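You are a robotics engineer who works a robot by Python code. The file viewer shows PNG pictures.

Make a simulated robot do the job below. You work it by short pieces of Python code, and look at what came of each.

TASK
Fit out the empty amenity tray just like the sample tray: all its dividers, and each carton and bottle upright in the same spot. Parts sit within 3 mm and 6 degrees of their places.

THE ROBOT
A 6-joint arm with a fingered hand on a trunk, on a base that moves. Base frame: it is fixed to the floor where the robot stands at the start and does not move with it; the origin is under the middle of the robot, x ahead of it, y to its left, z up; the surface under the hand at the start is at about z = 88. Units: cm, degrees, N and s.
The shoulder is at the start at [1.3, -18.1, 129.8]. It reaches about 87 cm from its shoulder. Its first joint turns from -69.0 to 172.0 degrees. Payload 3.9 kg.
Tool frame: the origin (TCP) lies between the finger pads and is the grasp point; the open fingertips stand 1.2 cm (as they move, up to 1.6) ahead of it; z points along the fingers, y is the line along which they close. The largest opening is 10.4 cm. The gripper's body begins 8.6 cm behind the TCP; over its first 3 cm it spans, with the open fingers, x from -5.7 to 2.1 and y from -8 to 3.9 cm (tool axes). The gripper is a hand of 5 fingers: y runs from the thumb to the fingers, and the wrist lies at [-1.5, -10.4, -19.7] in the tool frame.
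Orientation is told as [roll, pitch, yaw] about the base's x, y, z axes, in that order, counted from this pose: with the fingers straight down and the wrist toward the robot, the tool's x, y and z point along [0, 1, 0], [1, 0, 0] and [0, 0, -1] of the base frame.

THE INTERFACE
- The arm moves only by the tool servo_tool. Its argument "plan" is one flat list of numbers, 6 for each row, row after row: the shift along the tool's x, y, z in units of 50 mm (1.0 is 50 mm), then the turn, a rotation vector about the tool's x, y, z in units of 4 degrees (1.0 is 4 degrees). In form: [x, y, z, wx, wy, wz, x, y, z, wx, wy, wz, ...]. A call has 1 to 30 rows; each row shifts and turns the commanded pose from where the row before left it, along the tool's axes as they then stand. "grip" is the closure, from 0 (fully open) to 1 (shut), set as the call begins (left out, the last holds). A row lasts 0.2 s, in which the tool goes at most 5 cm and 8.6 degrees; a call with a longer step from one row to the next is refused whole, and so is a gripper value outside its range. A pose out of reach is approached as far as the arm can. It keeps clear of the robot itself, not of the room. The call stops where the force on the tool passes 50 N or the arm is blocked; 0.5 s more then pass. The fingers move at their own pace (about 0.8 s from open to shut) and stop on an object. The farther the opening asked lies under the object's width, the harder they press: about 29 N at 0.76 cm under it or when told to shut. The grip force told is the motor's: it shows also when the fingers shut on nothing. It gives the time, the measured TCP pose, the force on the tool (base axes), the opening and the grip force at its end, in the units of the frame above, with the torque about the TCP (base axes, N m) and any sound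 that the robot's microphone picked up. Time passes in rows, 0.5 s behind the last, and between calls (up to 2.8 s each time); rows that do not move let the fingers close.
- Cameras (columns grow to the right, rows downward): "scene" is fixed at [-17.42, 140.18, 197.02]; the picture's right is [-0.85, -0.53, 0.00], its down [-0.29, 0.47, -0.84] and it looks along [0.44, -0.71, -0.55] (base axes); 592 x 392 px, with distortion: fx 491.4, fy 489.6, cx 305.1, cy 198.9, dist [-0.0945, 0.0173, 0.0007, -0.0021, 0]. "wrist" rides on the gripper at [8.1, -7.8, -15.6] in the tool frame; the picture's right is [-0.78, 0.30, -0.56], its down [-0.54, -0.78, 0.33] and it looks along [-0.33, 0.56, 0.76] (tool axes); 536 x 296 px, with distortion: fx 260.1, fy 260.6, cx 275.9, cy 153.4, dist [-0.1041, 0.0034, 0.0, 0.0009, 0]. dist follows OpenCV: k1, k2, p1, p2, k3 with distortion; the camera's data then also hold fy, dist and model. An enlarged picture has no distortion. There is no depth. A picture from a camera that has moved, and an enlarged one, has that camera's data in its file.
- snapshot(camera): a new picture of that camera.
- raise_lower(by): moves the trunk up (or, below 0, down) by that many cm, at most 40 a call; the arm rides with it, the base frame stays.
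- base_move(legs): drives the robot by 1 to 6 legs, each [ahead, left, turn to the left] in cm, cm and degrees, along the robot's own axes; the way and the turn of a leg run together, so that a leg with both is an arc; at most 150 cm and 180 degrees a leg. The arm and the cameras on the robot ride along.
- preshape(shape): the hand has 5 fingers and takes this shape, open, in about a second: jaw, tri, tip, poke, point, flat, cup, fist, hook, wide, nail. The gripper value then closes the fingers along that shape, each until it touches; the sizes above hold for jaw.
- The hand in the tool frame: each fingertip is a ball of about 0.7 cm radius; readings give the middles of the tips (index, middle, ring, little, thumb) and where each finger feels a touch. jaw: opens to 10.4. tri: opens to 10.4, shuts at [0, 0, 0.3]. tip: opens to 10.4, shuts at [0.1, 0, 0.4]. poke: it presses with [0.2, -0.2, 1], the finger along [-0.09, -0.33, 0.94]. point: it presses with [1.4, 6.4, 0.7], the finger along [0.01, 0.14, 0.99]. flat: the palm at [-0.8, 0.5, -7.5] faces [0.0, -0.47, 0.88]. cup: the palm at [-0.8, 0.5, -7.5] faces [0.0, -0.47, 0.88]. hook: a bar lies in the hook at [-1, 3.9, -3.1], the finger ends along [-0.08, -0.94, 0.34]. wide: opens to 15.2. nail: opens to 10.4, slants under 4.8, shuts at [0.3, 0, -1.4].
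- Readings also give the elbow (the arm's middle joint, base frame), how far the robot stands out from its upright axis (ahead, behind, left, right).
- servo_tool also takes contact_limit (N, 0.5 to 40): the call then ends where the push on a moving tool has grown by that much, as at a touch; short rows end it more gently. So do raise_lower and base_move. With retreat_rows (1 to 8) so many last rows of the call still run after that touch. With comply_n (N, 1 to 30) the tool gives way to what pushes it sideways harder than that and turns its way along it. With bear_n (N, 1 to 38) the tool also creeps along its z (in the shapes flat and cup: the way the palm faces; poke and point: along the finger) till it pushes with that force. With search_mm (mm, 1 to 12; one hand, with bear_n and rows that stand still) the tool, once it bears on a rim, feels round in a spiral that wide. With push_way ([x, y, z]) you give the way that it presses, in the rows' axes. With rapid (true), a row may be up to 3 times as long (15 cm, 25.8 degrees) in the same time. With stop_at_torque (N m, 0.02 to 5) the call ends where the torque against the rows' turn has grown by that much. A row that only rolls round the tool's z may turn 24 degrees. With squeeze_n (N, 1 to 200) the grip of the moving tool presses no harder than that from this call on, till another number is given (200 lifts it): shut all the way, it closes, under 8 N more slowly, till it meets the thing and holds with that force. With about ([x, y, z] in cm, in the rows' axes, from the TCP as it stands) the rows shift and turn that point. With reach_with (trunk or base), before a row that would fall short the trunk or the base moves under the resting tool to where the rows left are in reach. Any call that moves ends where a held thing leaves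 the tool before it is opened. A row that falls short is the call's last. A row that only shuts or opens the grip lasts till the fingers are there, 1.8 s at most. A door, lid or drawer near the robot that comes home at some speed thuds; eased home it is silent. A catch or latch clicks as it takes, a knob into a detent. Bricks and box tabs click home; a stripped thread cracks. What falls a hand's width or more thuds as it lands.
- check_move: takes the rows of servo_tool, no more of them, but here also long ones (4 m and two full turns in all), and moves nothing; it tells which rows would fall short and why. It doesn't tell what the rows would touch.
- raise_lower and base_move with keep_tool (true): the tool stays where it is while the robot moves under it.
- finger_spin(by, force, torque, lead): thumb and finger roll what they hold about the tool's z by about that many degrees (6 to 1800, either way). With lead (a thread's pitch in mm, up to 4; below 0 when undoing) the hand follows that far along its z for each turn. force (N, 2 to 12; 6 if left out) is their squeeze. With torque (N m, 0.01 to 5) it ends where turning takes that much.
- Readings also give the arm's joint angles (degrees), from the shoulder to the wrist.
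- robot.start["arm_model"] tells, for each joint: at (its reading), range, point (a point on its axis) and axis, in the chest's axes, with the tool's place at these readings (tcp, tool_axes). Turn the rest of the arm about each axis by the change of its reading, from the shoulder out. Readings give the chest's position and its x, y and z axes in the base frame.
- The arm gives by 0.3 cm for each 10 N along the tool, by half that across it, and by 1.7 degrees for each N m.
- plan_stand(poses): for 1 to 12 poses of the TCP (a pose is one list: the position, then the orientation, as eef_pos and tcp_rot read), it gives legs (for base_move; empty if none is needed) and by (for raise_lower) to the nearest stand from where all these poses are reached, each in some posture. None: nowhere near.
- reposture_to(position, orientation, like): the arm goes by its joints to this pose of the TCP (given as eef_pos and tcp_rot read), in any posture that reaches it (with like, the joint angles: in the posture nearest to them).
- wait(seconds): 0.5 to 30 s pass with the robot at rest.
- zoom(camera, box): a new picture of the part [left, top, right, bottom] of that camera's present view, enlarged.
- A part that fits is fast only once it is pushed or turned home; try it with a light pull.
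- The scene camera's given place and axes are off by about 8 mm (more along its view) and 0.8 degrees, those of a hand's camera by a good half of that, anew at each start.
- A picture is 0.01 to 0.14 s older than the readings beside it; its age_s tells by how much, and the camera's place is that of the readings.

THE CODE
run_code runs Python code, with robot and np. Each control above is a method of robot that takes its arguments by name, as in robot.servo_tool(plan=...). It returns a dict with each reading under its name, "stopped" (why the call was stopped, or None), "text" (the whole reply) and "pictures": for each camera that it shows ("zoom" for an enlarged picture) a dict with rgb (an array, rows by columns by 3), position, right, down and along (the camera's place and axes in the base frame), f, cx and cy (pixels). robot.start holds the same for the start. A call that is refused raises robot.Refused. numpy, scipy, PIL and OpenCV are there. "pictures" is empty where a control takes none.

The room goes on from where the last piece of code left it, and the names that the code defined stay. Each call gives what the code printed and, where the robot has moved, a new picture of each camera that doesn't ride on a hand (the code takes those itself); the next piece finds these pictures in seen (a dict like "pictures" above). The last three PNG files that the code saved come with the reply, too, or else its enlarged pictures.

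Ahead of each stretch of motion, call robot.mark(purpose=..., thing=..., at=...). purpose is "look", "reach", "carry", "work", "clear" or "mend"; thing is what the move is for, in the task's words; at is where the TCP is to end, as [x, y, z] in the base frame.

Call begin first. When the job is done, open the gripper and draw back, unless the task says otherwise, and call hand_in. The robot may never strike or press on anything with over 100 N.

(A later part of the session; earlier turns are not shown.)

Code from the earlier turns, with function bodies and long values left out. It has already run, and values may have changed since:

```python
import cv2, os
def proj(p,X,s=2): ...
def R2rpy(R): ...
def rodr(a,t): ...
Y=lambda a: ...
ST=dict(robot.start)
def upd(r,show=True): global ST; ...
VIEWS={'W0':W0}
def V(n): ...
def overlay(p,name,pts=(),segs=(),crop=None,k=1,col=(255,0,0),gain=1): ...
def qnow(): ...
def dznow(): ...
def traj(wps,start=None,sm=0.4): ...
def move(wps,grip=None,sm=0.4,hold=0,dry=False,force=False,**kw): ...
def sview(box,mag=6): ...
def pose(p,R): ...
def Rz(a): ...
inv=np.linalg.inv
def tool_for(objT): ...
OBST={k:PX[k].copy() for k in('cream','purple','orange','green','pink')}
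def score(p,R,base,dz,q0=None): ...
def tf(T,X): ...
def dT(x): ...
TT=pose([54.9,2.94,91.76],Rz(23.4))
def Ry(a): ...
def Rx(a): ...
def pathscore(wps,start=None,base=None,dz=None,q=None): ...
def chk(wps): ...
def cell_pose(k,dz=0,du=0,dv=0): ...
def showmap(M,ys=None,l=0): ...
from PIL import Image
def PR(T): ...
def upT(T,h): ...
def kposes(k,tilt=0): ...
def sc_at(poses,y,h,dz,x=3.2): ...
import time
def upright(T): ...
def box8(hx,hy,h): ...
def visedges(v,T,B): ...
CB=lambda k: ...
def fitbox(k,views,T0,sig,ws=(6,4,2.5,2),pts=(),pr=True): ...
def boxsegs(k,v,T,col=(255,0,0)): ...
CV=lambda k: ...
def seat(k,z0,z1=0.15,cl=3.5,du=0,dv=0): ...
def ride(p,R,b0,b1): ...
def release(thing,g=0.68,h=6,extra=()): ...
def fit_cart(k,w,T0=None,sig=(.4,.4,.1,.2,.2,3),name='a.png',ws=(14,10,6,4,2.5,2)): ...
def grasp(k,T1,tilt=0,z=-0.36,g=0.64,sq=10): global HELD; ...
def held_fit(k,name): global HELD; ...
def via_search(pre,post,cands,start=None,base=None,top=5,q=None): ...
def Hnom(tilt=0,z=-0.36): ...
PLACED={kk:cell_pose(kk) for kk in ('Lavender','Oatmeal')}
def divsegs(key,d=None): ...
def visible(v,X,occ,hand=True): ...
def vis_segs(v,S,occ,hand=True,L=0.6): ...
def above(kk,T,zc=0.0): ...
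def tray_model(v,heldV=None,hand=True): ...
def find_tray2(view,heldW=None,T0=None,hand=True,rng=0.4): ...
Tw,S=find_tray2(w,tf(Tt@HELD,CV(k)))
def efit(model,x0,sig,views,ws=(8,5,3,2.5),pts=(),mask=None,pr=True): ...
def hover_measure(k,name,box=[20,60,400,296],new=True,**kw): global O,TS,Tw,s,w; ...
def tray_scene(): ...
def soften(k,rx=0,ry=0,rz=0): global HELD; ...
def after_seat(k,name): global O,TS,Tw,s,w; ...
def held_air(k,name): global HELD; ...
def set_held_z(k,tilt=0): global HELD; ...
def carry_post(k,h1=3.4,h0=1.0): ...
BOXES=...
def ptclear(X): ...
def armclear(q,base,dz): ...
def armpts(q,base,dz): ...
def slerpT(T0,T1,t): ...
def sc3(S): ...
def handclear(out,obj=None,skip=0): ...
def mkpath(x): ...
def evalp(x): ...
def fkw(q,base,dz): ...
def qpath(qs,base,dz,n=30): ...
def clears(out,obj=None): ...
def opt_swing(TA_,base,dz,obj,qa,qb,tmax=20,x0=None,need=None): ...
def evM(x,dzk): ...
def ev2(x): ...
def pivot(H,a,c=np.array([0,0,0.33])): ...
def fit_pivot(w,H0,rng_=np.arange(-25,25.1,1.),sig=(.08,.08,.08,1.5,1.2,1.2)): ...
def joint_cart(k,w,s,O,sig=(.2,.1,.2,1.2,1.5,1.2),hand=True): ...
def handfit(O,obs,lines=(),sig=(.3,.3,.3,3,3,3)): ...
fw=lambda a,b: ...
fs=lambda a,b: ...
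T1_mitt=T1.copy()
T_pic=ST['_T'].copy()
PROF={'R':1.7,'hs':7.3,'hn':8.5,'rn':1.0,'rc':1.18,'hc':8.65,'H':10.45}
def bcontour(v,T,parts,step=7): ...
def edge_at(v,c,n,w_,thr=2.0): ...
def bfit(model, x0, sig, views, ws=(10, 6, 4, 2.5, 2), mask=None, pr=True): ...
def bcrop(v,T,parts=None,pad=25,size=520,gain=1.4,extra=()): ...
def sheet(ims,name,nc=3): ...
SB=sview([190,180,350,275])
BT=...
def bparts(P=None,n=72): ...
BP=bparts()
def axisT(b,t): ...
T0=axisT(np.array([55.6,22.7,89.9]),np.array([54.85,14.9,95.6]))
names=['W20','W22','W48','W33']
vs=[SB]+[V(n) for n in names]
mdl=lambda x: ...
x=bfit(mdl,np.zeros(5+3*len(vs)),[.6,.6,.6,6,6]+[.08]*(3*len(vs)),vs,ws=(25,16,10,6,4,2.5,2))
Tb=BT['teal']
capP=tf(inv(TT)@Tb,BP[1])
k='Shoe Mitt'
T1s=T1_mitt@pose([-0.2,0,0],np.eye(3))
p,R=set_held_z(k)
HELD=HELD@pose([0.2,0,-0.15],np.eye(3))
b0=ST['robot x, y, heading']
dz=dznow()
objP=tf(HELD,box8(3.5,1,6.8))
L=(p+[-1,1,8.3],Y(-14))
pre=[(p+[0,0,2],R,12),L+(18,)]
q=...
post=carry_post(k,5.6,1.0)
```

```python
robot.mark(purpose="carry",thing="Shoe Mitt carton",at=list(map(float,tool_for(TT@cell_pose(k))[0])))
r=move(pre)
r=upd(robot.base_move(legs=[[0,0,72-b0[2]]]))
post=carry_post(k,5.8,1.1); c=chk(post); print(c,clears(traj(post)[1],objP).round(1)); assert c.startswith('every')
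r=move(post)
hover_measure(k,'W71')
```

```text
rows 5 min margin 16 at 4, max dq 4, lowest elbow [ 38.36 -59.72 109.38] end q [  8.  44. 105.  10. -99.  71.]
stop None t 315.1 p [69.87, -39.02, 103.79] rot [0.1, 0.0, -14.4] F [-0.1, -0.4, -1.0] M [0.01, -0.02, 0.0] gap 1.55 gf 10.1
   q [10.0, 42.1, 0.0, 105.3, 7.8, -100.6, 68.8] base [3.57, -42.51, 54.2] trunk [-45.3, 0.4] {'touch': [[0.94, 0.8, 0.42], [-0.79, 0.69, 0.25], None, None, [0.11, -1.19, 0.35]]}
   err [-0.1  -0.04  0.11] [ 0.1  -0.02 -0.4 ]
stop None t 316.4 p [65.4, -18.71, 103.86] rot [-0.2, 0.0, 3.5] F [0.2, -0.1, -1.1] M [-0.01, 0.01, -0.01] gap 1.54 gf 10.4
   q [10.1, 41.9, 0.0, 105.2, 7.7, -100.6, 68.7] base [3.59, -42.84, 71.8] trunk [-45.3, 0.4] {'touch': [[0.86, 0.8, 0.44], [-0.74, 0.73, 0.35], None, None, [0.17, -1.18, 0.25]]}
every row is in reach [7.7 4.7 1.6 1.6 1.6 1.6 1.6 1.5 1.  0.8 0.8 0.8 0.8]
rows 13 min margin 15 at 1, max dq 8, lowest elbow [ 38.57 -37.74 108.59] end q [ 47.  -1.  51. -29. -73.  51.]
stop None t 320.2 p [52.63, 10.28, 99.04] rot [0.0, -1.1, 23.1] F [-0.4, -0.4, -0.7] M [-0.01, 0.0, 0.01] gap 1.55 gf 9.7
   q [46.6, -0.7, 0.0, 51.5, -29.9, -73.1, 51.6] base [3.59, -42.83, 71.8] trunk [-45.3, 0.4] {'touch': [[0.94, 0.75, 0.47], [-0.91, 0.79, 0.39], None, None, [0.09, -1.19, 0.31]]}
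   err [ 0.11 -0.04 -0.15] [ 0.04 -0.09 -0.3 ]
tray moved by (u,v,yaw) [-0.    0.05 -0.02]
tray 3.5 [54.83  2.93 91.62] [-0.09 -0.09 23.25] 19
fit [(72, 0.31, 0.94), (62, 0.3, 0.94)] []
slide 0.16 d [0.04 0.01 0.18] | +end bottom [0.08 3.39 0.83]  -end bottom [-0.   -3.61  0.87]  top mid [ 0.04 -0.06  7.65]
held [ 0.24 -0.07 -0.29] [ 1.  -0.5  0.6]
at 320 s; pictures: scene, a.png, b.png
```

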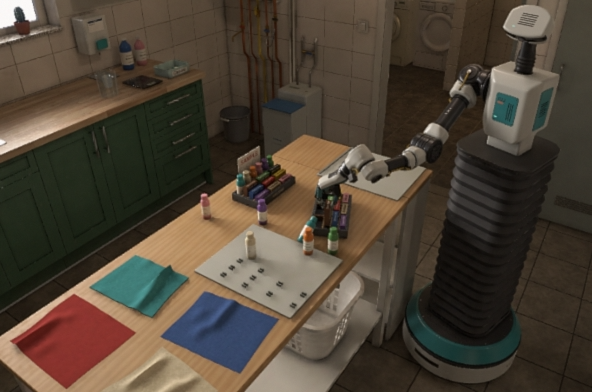

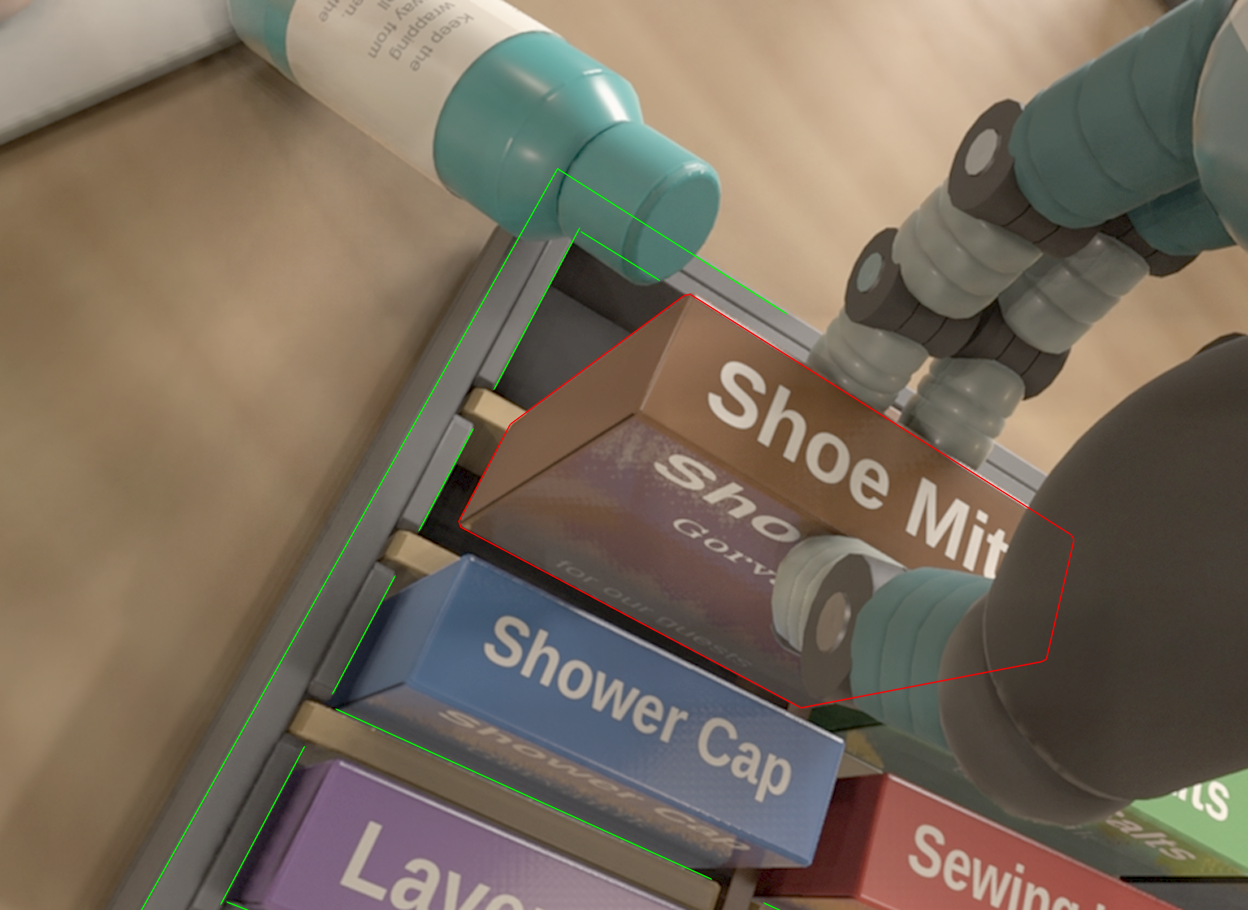

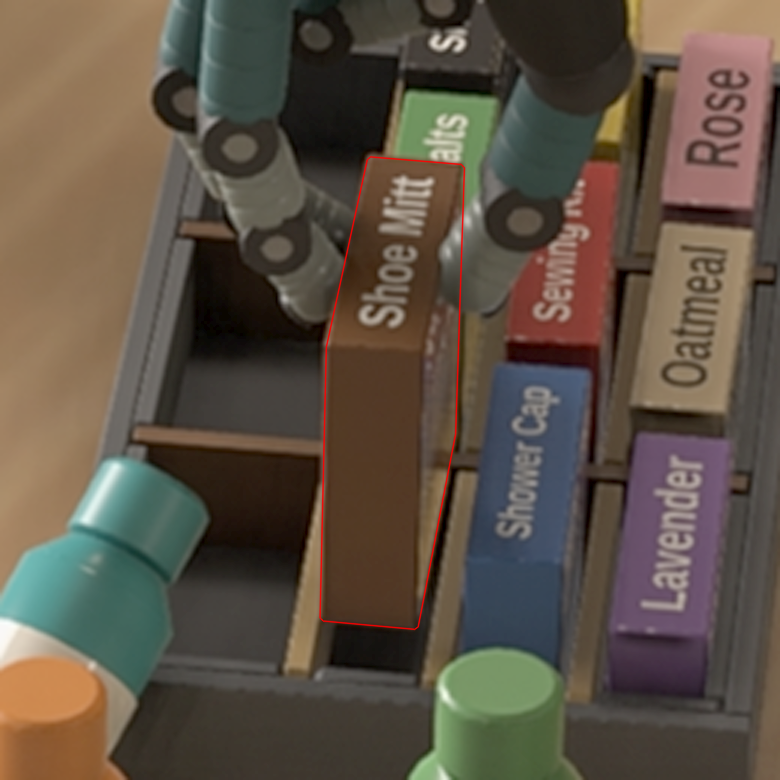

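```python
a=tool_for(Tw@cell_pose(k,dz=2.68+0.3)); c=tool_for(Tw@cell_pose(k,dz=0.1))
r=move([a+(2,10),c+(3,)],sm=0.2,contact_limit=3.5); print(r.get('touch'))
d=after_seat(k,'W72')
```

```text
rows 8 min margin 22 at 0, max dq 1, lowest elbow [ 28.85 -22.78 114.1 ] end q [ 45.  -0.  46. -30. -67.  54.]
stop None t 322.1 p [52.53, 10.39, 95.76] rot [0.5, -0.8, 24.1] F [-0.5, 0.3, -0.5] M [0.0, 0.01, 0.02] gap 1.55 gf 10.3
   q [45.8, -0.4, 0.0, 46.9, -29.7, -67.7, 53.5] base [3.59, -42.83, 71.8] trunk [-45.3, 0.4] {'touch': [[0.97, 0.78, 0.43], [-0.84, 0.78, 0.4], None, None, [0.09, -1.22, 0.3]]}
   err [0.07 0.1  0.22] [0.   0.34 0.26]
[[0.97, 0.78, 0.43], [-0.84, 0.78, 0.4], None, None, [0.09, -1.22, 0.3]]
tray moved by (u,v,yaw) [ 0.    0.05 -0.04]
tray 3.0 [54.66  3.29 91.93] [-0.03  0.06 23.25] 17
offset from seat [ 0.11 -0.36  0.15]
at 322 s; pictures: scene, a.png, b.png
```

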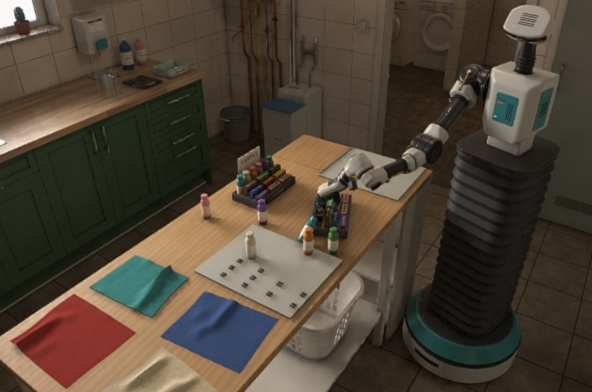

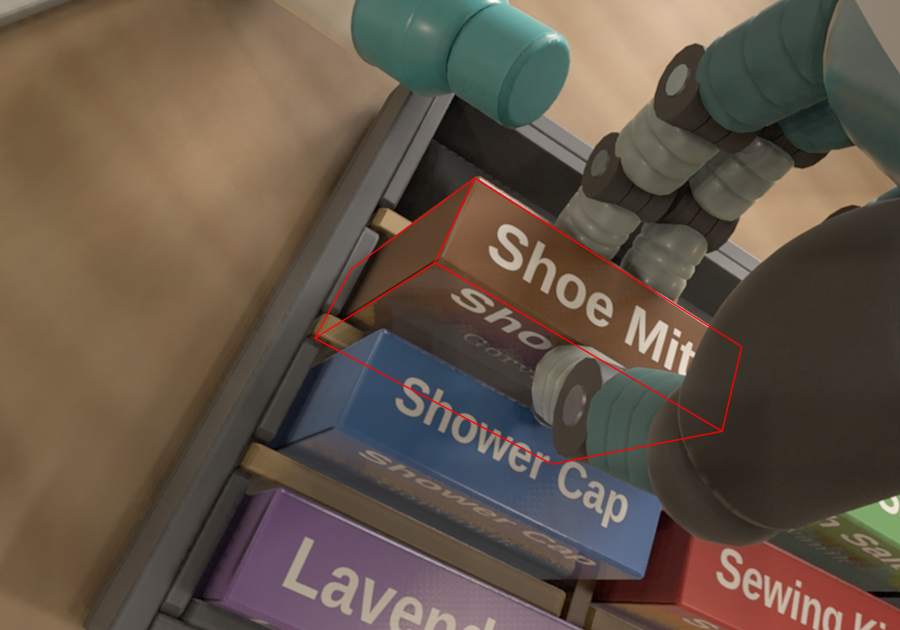

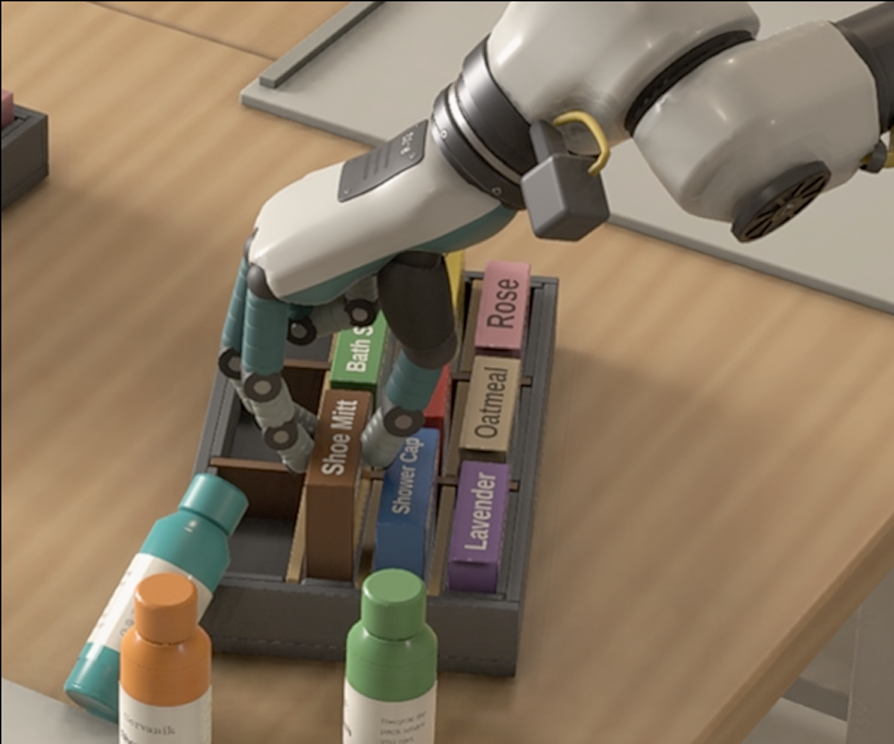

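```python
r=release('Shoe Mitt carton',g=0.7,h=7.5); PLACED[k]=cell_pose(k); BOXES['row3']=(TT@pose([0.66,0,0],np.eye(3)),[1.05,11.5],95.95)
s=tray_scene(); overlay(s,'b.png',gain=1.5,k=1.5)
SS=sview([220,140,319,206]); overlay(SS,'a.png',gain=1.4,k=2.6)
SB=sview([190,180,350,275]); SB['step']=4; SB['wsc']=0.6; overlay(SB,'c.png',gain=1.4,k=1.7)
```

```text
rows 7 min margin 23 at 6, max dq 4, lowest elbow [ 28.97 -22.68 114.26] end q [ 48.  -0.  56. -28. -78.  48.]
stop None t 324.6 p [52.27, 10.45, 103.21] rot [0.6, -0.8, 24.1] F [-0.2, 0.3, -0.2] M [-0.02, -0.01, 0.0] gap 3.27 gf 0.1
   q [48.3, -0.8, 0.0, 56.9, -28.3, -78.7, 47.5] base [3.59, -42.83, 71.8] trunk [-45.3, 0.4] {}
   err [-0.26  0.06 -0.05] [0.09 0.04 0.  ]
tray moved by (u,v,yaw) [-0.    0.04 -0.02]
at 325 s; pictures: scene, b.png, a.png, c.png
```

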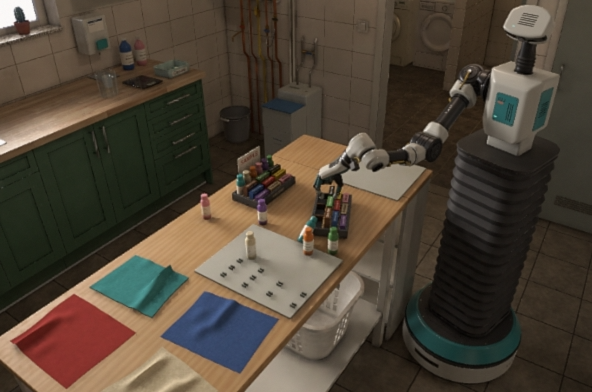

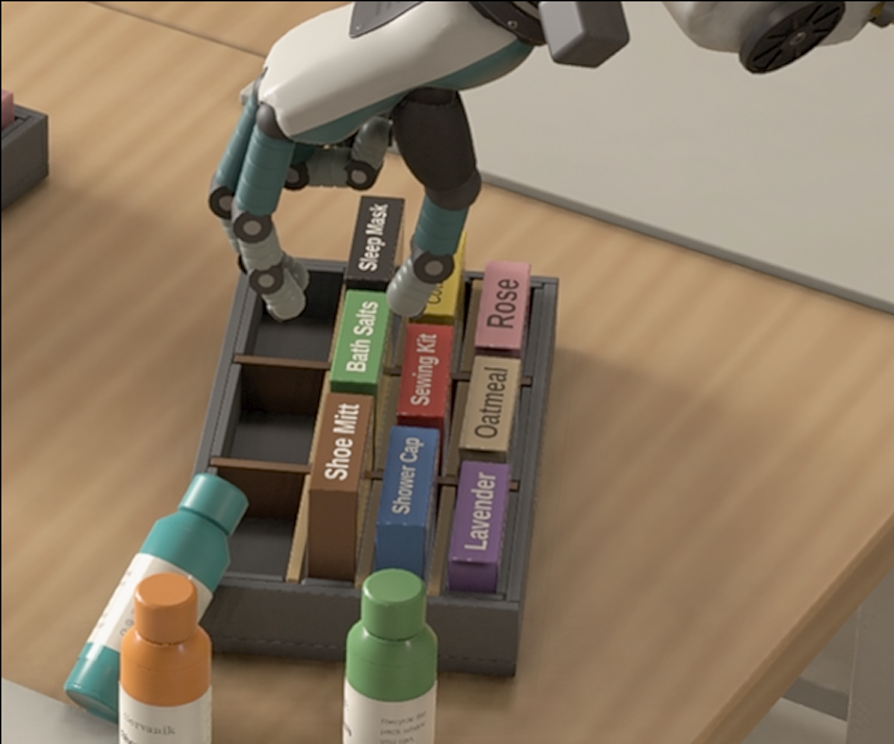

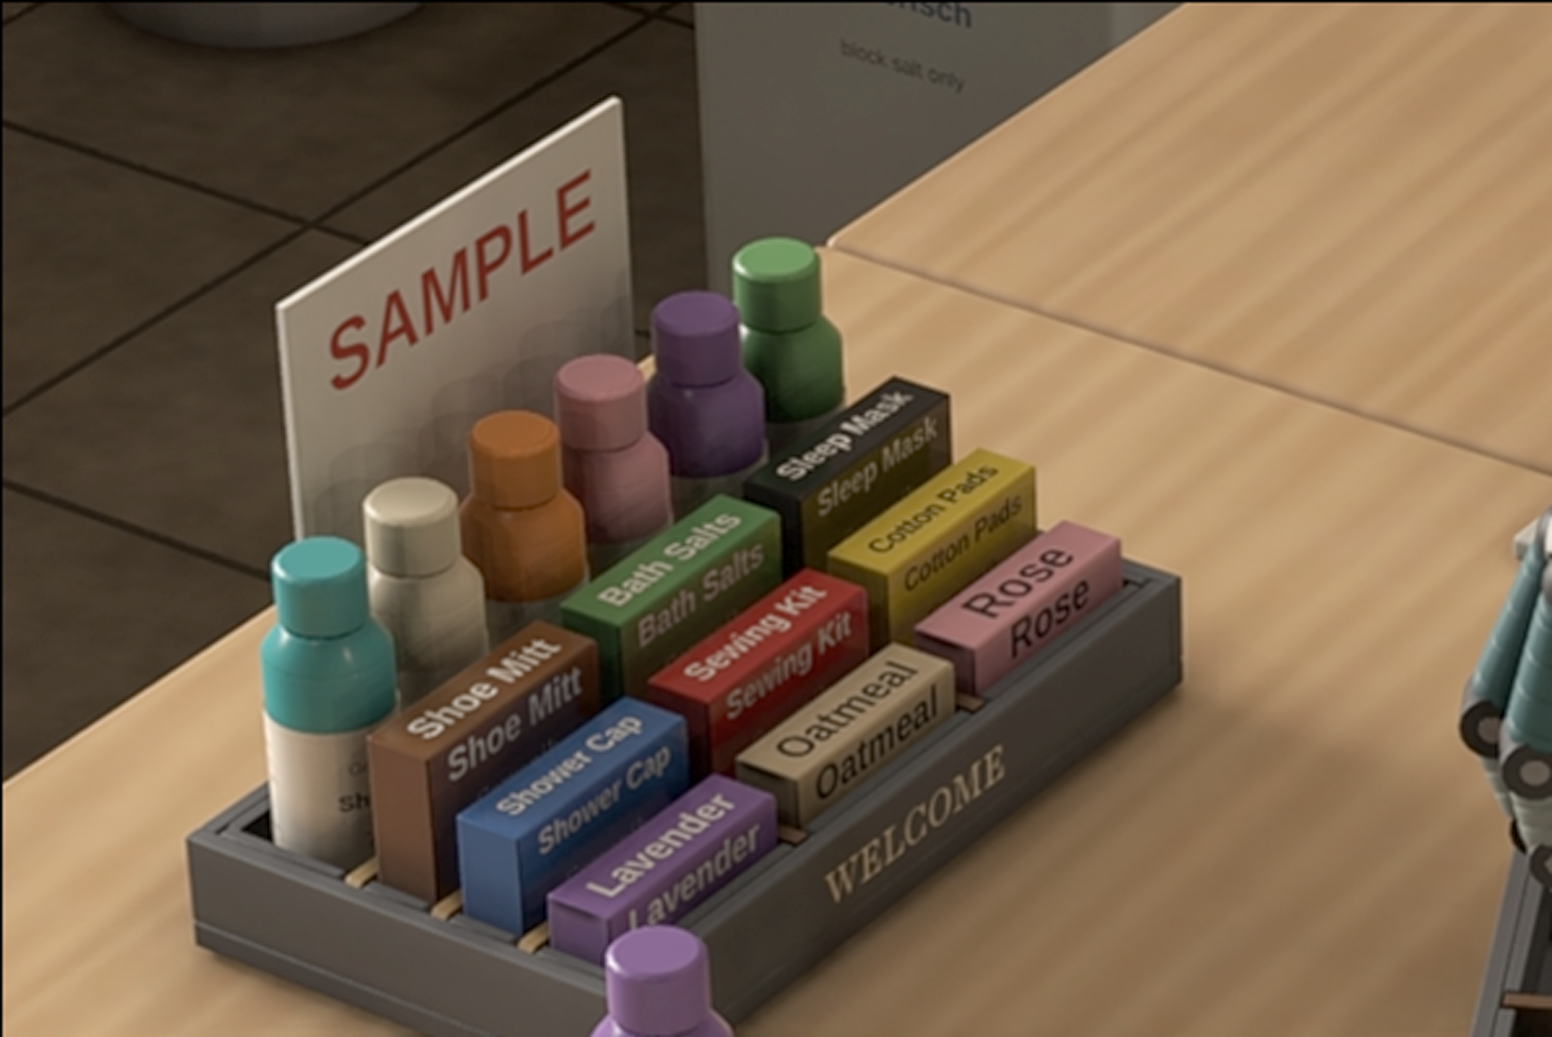

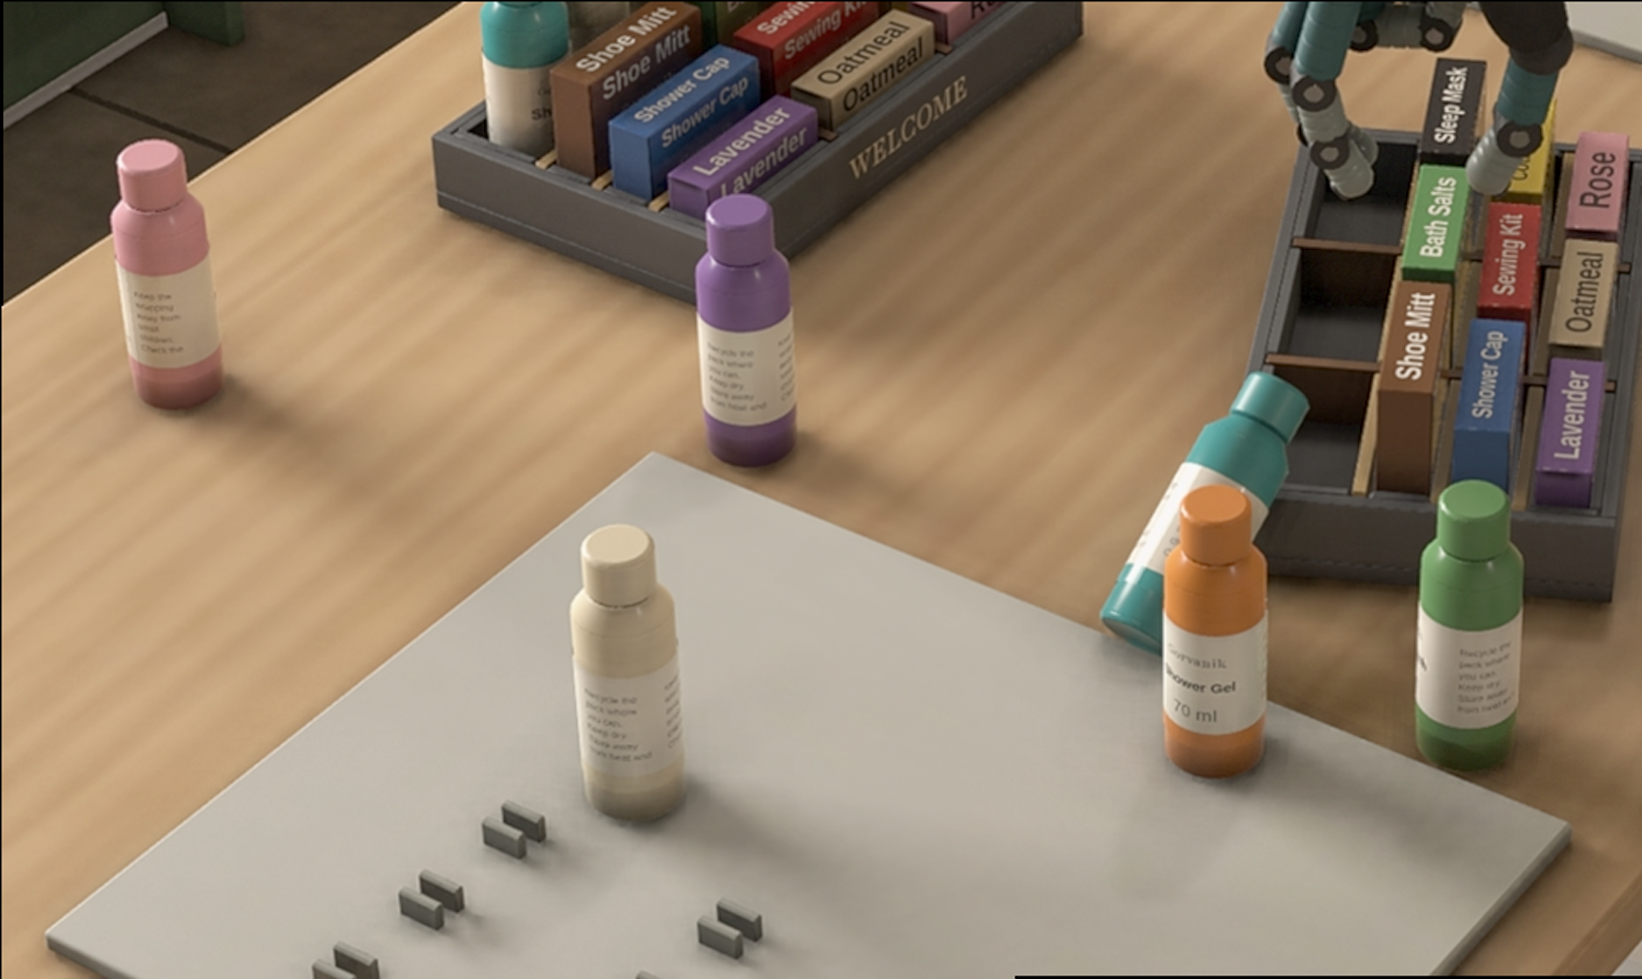

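```python
for n in ('cream','purple','pink','green','orange'):
    x=bfit(lambda x:([BT[n]@dT(np.r_[x,0,0,0,0])],BP),np.zeros(2),[.3,.15],[SB],ws=(6,4,2.5,2),pr=False); print(n,x.round(2),BT[n][:3,3].round(2))
def unwrap(v,T,sc=2,hs=(6.4,1.2)):
    th=np.radians(np.arange(0,360,1/sc)); hh=np.arange(hs[0],hs[1],-np.radians(1/sc)*1.72); TH,HH_=np.meshgrid(th,hh)
    N=np.stack([np.cos(TH),np.sin(TH),0*TH],-1).reshape(-1,3); X=tf(T,N*1.73+np.stack([0*TH,0*TH,HH_],-1).reshape(-1,3)); uv=proj(v,X,1).astype(np.float32).reshape(*TH.shape,2)
    im=cv2.remap(v['rgb'],uv[...,0],uv[...,1],cv2.INTER_CUBIC); d=v['position']-X; vis=(((N@T[:3,:3].T)*d).sum(1)/np.linalg.norm(d,axis=1)>0.12).reshape(TH.shape)
    im=(255*(im/255.)**0.7).astype(np.uint8); im[~vis]=0
    for a in range(0,360,10): im[:(14 if a%30==0 else 6),a*sc]=(255,0,0)
    for a in range(0,360,30): cv2.putText(im,str(a),(a*sc+2,26),0,0.42,(255,60,60),1)
    return np.ascontiguousarray(im)
def seen_in(T,minpx=45):
    out=[]
    for n in VIEWS:
        if not n.startswith('W'): continue
        v=V(n); X=tf(T,[0,0,3.8]); d=X-v['position']
        if d@v['along']<5: continue
        uv=proj(v,X,1)[0]; H_,W_=v['rgb'].shape[:2]
        if 10<uv[0]<W_-10 and 10<uv[1]<H_-10 and v['rgb'][int(uv[1]),int(uv[0])].sum()>0 and v['f']*3.4/np.linalg.norm(d)>minpx: out.append((round(v['f']*3.4/np.linalg.norm(d)),n,round(np.degrees(np.arctan2(-d[1],-d[0]))%360),uv.round().tolist()))
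    return sorted(out,reverse=True)
for n in BT: print(n,[o[:3] for o in seen_in(BT[n])[:14]])
```

```text
cream [ 0.16 -0.08] [66.27 38.88 88.85]
purple [ 0.16 -0.14] [75.37 19.67 88.12]
pink [ 0.24 -0.15] [96.03 28.04 88.12]
green [-0.04  0.07] [44.25 20.99 88.12]
orange [ 0.03 -0.04] [50.87 26.71 88.85]
cream [(180, 'W19', 191), (118, 'W6', 187), (85, 'W2', 169), (76, 'W1', 217)]
orange [(147, 'W72', 235), (134, 'W71', 234), (129, 'W48', 228), (104, 'W32', 269), (102, 'W31', 269), (102, 'W24', 250), (100, 'W30', 269), (97, 'W1', 216), (93, 'W63', 294), (91, 'W2', 114), (88, 'W62', 294), (84, 'W27', 273)]
green [(189, 'W37', 217), (177, 'W49', 237), (171, 'W72', 252), (168, 'W36', 218), (152, 'W48', 235), (151, 'W71', 251), (115, 'W31', 283), (113, 'W30', 283), (111, 'W24', 267), (100, 'W64', 310), (100, 'W1', 201), (95, 'W63', 311), (90, 'W62', 310)]
purple [(87, 'W71', 189), (72, 'W1', 180), (67, 'W2', 144)]
pink [(55, 'W34', 243), (54, 'W2', 164), (54, 'W1', 189)]
teal [(164, 'W23', 229), (153, 'W21', 227), (152, 'W22', 229), (147, 'W20', 227), (144, 'W72', 204), (139, 'W49', 204), (138, 'W1z', 182), (131, 'W71', 203), (126, 'W48', 203), (122, 'W32', 258), (117, 'W31', 258), (116, 'W64', 290), (115, 'W30', 258), (108, 'W63', 290)]
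at 325 s; pictures: none, as the robot has not moved
```

```python
use={'green':['W62','W48','W1'],'orange':['W2','W48','W62'],'cream':['W19','W2','W1'],'purple':['W71','W2','W1'],'pink':['W34','W2','W1'],'teal':['W22','W1z','W48']}
rows=[]
for n,l in use.items():
    ims=[]
    for v_ in [SB]+[V(a) for a in l]:
        T=BT[n]
        x=bfit(lambda x:([T@dT(np.r_[x,0,0,0])],BP),np.zeros(3),[.2,.2,.1],[v_],ws=(8,5,3,2),pr=False); ims.append(unwrap(v_,T@dT(np.r_[x,0,0,0]),2,(5.6,1.8)))
    cv2.putText(ims[0],n,(5,200),0,0.8,(255,255,0),2); rows.append(ims)
for j,nm_ in enumerate(('a.png','b.png')):
    Image.fromarray(np.vstack([np.vstack([np.hstack(r_[:2]),np.hstack(r_[2:])]) for r_ in rows[3*j:3*j+3]])).save(nm_)
```

```text
at 325 s; pictures: a.png, b.png
```

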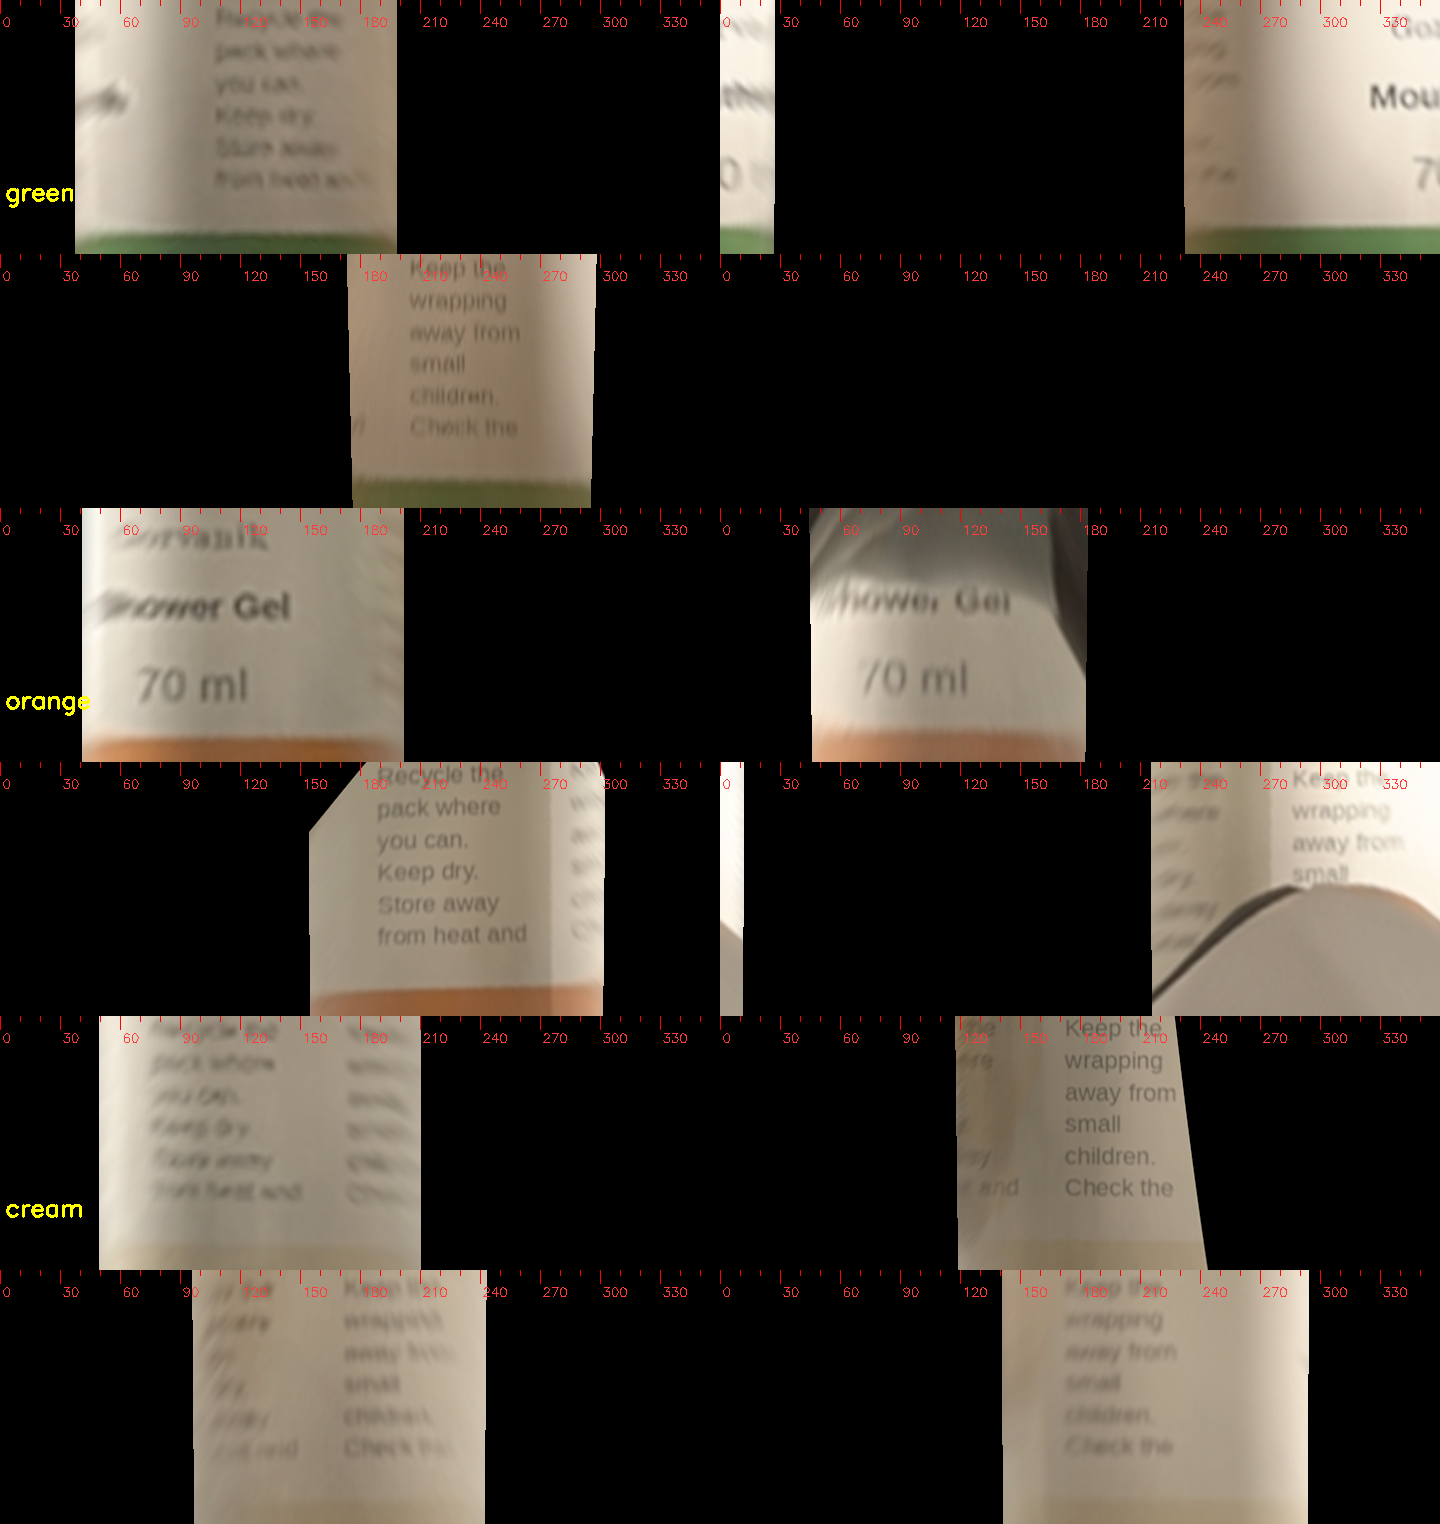

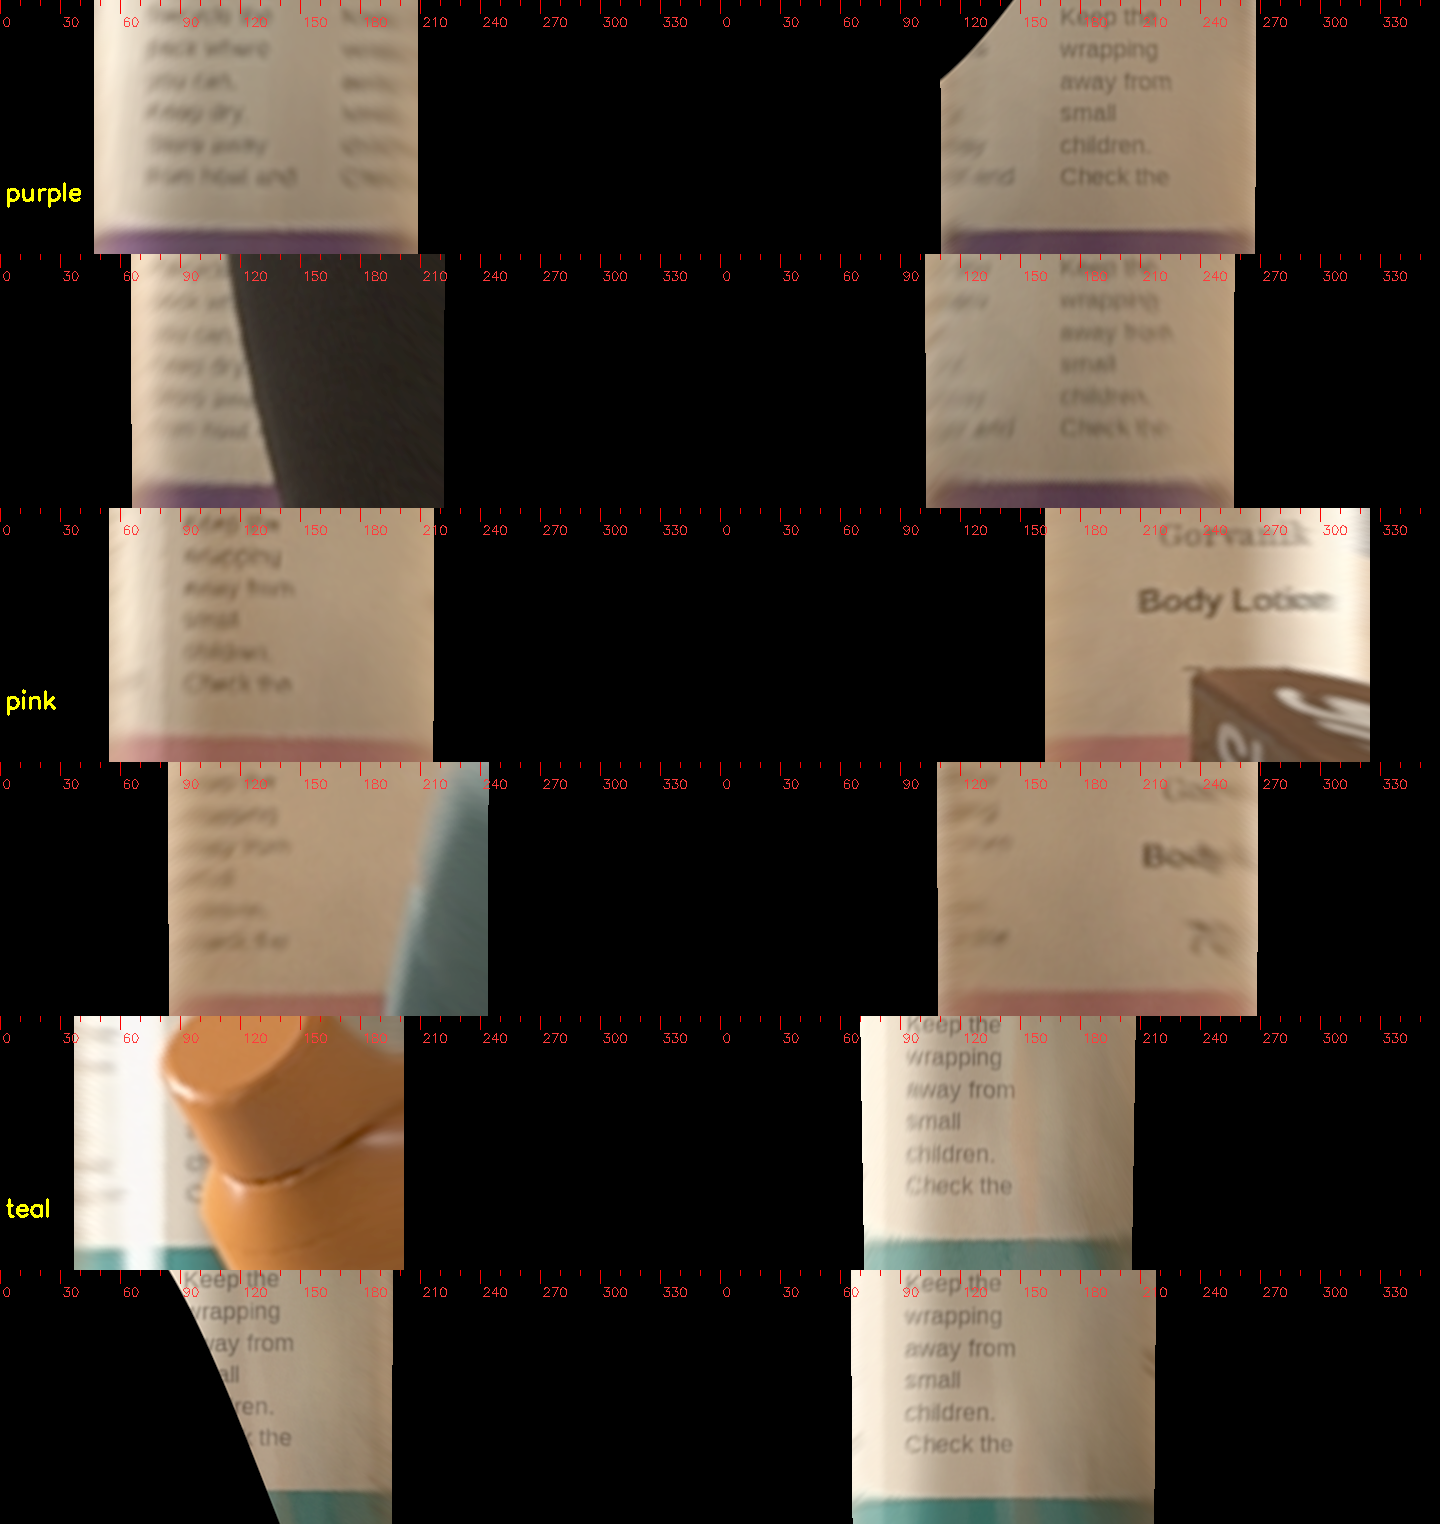

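```python
FRONT={'orange':96,'green':15,'cream':342.5,'purple':340,'pink':260.5}
for n in FRONT: BT[n]=pose(BT[n][:3,3],Rz(FRONT[n]))
BT['teal']=BT['teal']@pose([0,0,0],Rz(262.5))   # bottle x axis = label front
VB={'teal':9.78,'cream':6.06,'orange':1.86,'pink':-1.86,'purple':-6.06,'green':-9.78}
def slot(n,dz=0,du=0,dv=0): return pose([4.25+du,VB[n]+dv,-2.68+dz],Rz(180))
def bgrasp(psi_place,tilt=0,pitch=0,dep=0.85):
    # tool pose in the bottle frame, given the tool's yaw at the place
    R_=(TT[:3,:3]@Rz(180)).T@Y(psi_place)@Rx(pitch)@Ry(tilt); return pose(np.array([0,0,PROF['H']-dep])-R_@[0,-0.04,0.35],R_)
def bposes(n,G,hp=4,hq=4.5):
    A_=BT[n]@G; B_=TT@slot(n)@G; return [PR(A_),PR(upT(A_,hp))],[PR(B_),PR(upT(B_,hq))]
YB=np.arange(-48,73,6); HB=np.arange(-40,101,10)
def bmap(poses,dz=5.3):
    M=np.full((len(YB),len(HB)),-9.); p0,R0_=poses[0]; wr=(p0+R0_@[-1.5,-10.4,-19.7])
    for i,y in enumerate(YB):
        for j,h in enumerate(HB):
            sh=np.array([3.0,y])+rodr([0,0,1],np.radians(h))[:2,:2]@[1.2,-18]; d=np.hypot(np.linalg.norm(wr[:2]-sh),wr[2]-129.8-dz)
            rel_=(R2rpy(R0_)[2]-h+180)%360-180
            if d>69 or d<26 or abs(rel_)>150: continue
            M[i,j]=sc_at(poses,y,h,dz,3.0)
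    return M
OB0=dict(OBST); BM={}
def runmaps(n,psis,tilt=0,dz=5.3):
    global OBST
    OBST={k_:v_ for k_,v_ in OB0.items() if k_ not in(n,'teal','sign')}
    for ps in psis:
        pk,pl=bposes(n,bgrasp(ps,tilt)); a=bmap(pk,dz); b=bmap(pl,dz); BM[n,ps,tilt,dz]=(a,b); m=np.minimum(a,b); f=lambda M:[(round(float(M[i,j]),1),int(YB[i]),int(HB[j])) for i,j in np.dstack(np.unravel_index(np.argsort(-M.ravel())[:3],M.shape))[0]]
        print(n,ps,'pick yaw',round(R2rpy(pk[0][1])[2]),'both',f(m),'pick',f(a),'place',f(b))
    OBST=dict(OB0)
t0=time.time()
runmaps('orange',(23,55,85,113)); runmaps('cream',(-45,-25,-10,10)); print(time.time()-t0)
```

```text
orange 23 pick yaw -84 both [(0.6, 54, 0), (0.6, 60, 0), (0.4, 48, 0)] pick [(1.7, 72, -10), (1.6, 72, -20), (1.4, 66, -10)] place [(2.8, -36, 70), (2.6, 42, -10), (2.6, -42, 80)]
orange 55 pick yaw -52 both [(0.9, 54, 10), (0.4, 48, 10), (0.2, -6, 50)] pick [(2.5, 72, -10), (2.2, 66, -10), (2.1, 72, 0)] place [(3.0, -30, 60), (2.9, -36, 70), (2.7, -36, 60)]
orange 85 pick yaw -22 both [(1.0, -12, 60), (0.9, 42, 20), (0.9, -18, 60)] pick [(2.7, 72, -20), (2.7, 72, -10), (2.6, 66, -10)] place [(2.7, -30, 60), (2.5, -36, 70), (2.5, -30, 50)]
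orange 113 pick yaw 6 both [(1.7, -24, 70), (1.3, -30, 80), (1.1, -12, 60)] pick [(2.8, 72, -20), (2.6, 66, -10), (2.6, 72, -10)] place [(2.1, -30, 70), (2.1, -18, 60), (2.0, -30, 60)]
cream -45 pick yaw 94 both [(1.1, 42, 20), (0.9, 48, 10), (0.9, 42, 10)] pick [(2.2, 18, 50), (2.1, 24, 50), (2.0, 12, 60)] place [(3.0, 54, -10), (2.7, 60, -10), (2.6, 54, 0)]
cream -25 pick yaw 114 both [(0.6, 30, 30), (0.3, 18, 40), (-0.1, 12, 50)] pick [(1.8, 30, 50), (1.7, 18, 60), (1.5, 18, 50)] place [(3.0, 54, -10), (2.7, 48, -10), (2.7, 60, -10)]
cream -10 pick yaw 129 both [(-9.0, -48, -40), (-9.0, -48, -30), (-9.0, -48, -20)] pick [(1.5, 24, 60), (1.3, 42, 50), (1.3, 30, 60)] place [(2.9, 54, -10), (2.9, 48, -10), (2.5, 54, -20)]
cream 10 pick yaw 149 both [(-9.0, -48, -40), (-9.0, -48, -30), (-9.0, -48, -20)] pick [(1.1, 24, 70), (0.9, 36, 60), (0.9, 12, 80)] place [(2.8, 48, -10), (2.5, 54, -10), (2.5, 42, 0)]
29.77963376045227
at 325 s; pictures: none, as the robot has not moved
```

```python
t0=time.time(); runmaps('green',(-67,-40,-15,90,113,140)); runmaps('purple',(-67,-45,-25,-10)); print(time.time()-t0)
```

```text
green -67 pick yaw 105 both [(1.6, 48, 10), (1.3, 54, 10), (1.2, 36, 20)] pick [(2.8, -30, 80), (2.6, -30, 70), (2.4, -24, 80)] place [(2.4, 36, 0), (2.3, 30, 0), (2.2, 42, 10)]
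green -40 pick yaw 132 both [(0.8, -24, 50), (0.7, 42, 20), (0.5, -18, 40)] pick [(2.2, -24, 80), (2.1, -30, 80), (2.0, -30, 90)] place [(2.9, 30, 0), (2.8, 36, 0), (2.4, 36, 10)]
green -15 pick yaw 157 both [(0.8, -24, 60), (0.3, -30, 80), (0.3, -24, 70)] pick [(1.8, -24, 90), (1.6, -12, 80), (1.5, 6, 60)] place [(3.0, 30, 0), (2.8, 36, 0), (2.7, 24, 0)]
green 90 pick yaw -98 both [(-0.6, 24, 20), (-0.8, 30, 20), (-0.8, -12, 50)] pick [(1.7, 72, -20), (1.4, 66, -20), (1.3, 72, -30)] place [(2.4, -24, 50), (2.4, -36, 60), (2.3, -30, 50)]
green 113 pick yaw -75 both [(-0.2, -18, 60), (-0.3, 30, 30), (-0.5, 6, 40)] pick [(2.4, 72, -20), (1.8, 66, -20), (1.7, 72, -10)] place [(2.0, -30, 60), (1.8, -36, 70), (1.8, -36, 60)]
green 140 pick yaw -48 both [(-0.0, -24, 70), (-0.1, -18, 60), (-0.1, 0, 50)] pick [(2.9, 72, -20), (2.4, 72, -10), (2.1, 66, -10)] place [(1.4, -30, 70), (1.2, -36, 80), (1.2, -24, 70)]
purple -67 pick yaw 70 both [(0.5, 30, 30), (-0.2, -6, 70), (-0.2, 18, 40)] pick [(1.8, 6, 50), (1.7, 12, 50), (1.7, 0, 60)] place [(2.4, 42, 0), (2.2, 36, 0), (2.2, 48, 10)]
purple -45 pick yaw 92 both [(-0.3, 6, 50), (-9.0, 60, 60), (-9.0, 60, 70)] pick [(1.2, 6, 60), (1.1, 18, 50), (1.1, 12, 60)] place [(2.7, 36, 0), (2.7, 42, 0), (2.4, 30, 0)]
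purple -25 pick yaw 112 both [(-9.0, -48, -40), (-9.0, -48, -30), (-9.0, -48, -20)] pick [(0.7, 6, 70), (0.6, 18, 60), (0.6, 12, 70)] place [(3.0, 36, 0), (2.8, 30, 0), (2.7, 42, 0)]
purple -10 pick yaw 127 both [(-9.0, -48, -40), (-9.0, -48, -30), (-9.0, -48, -20)] pick [(0.3, 12, 80), (0.2, 6, 80), (0.1, 18, 70)] place [(2.9, 30, 0), (2.9, 36, 0), (2.8, 36, -10)]
35.14280152320862
at 325 s; pictures: none, as the robot has not moved
```

```python
t0=time.time()
for tl in (-14,-26):
    print('tilt',tl); runmaps('purple',(-60,-42,-10),tl); runmaps('green',(-32,),tl); runmaps('cream',(-32,),tl)
print(time.time()-t0)
```

```text
tilt -14
purple -60 pick yaw 77 both [(0.8, 42, 20), (0.7, 36, 20), (0.6, 36, 30)] pick [(2.2, 6, 50), (2.2, 12, 40), (2.2, 18, 40)] place [(2.2, 36, 0), (2.0, 42, 0), (2.0, 48, 10)]
purple -42 pick yaw 95 both [(0.9, 30, 30), (0.3, 24, 30), (0.3, 12, 30)] pick [(1.8, 6, 50), (1.8, 12, 50), (1.8, 0, 60)] place [(2.6, 36, 0), (2.4, 42, 0), (2.4, 42, 10)]
purple -10 pick yaw 127 both [(-9.0, -48, -40), (-9.0, -48, -30), (-9.0, -48, -20)] pick [(1.0, 12, 60), (0.9, 0, 70), (0.9, 6, 60)] place [(3.0, 36, 0), (2.8, 42, 0), (2.6, 42, -10)]
green -32 pick yaw 140 both [(1.4, 36, 20), (1.3, 24, 30), (0.8, 42, 20)] pick [(2.6, -30, 80), (2.4, -30, 70), (2.3, -24, 80)] place [(2.6, 30, 0), (2.6, 36, 10), (2.6, 36, 0)]
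cream -32 pick yaw 107 both [(1.5, 36, 10), (1.4, 42, 10), (1.1, 24, 20)] pick [(2.5, 18, 50), (2.3, 18, 40), (2.3, 12, 50)] place [(2.7, 54, -10), (2.7, 54, 0), (2.6, 60, 0)]
tilt -26
purple -60 pick yaw 77 both [(1.4, 36, 10), (1.4, 48, 20), (1.3, 42, 10)] pick [(2.8, 12, 40), (2.7, 6, 40), (2.7, 0, 50)] place [(1.8, 42, 10), (1.7, 48, 20), (1.5, 30, 0)]
purple -42 pick yaw 95 both [(1.2, 36, 20), (1.0, 30, 20), (0.9, 12, 20)] pick [(2.3, 12, 40), (2.3, 0, 50), (2.3, 6, 50)] place [(2.3, 42, 10), (2.2, 36, 0), (2.1, 48, 10)]
purple -10 pick yaw 127 both [(0.9, 18, 40), (0.6, 12, 40), (0.4, 6, 40)] pick [(1.4, 0, 60), (1.4, 12, 50), (1.3, 6, 60)] place [(2.9, 36, 0), (2.8, 30, 10), (2.8, 42, 0)]
green -32 pick yaw 140 both [(1.5, 42, 10), (1.5, 30, 20), (1.4, 48, 10)] pick [(3.0, -30, 70), (2.7, -30, 80), (2.7, -24, 70)] place [(2.5, 36, 10), (2.4, 30, 10), (2.3, 42, 10)]
cream -32 pick yaw 107 both [(1.8, 48, 0), (1.7, 48, 10), (1.7, 54, 10)] pick [(2.7, 6, 60), (2.6, 6, 50), (2.5, 12, 40)] place [(2.7, 54, 0), (2.6, 60, 0), (2.5, 48, 0)]
24.79575276374817
at 325 s; pictures: none, as the robot has not moved
```

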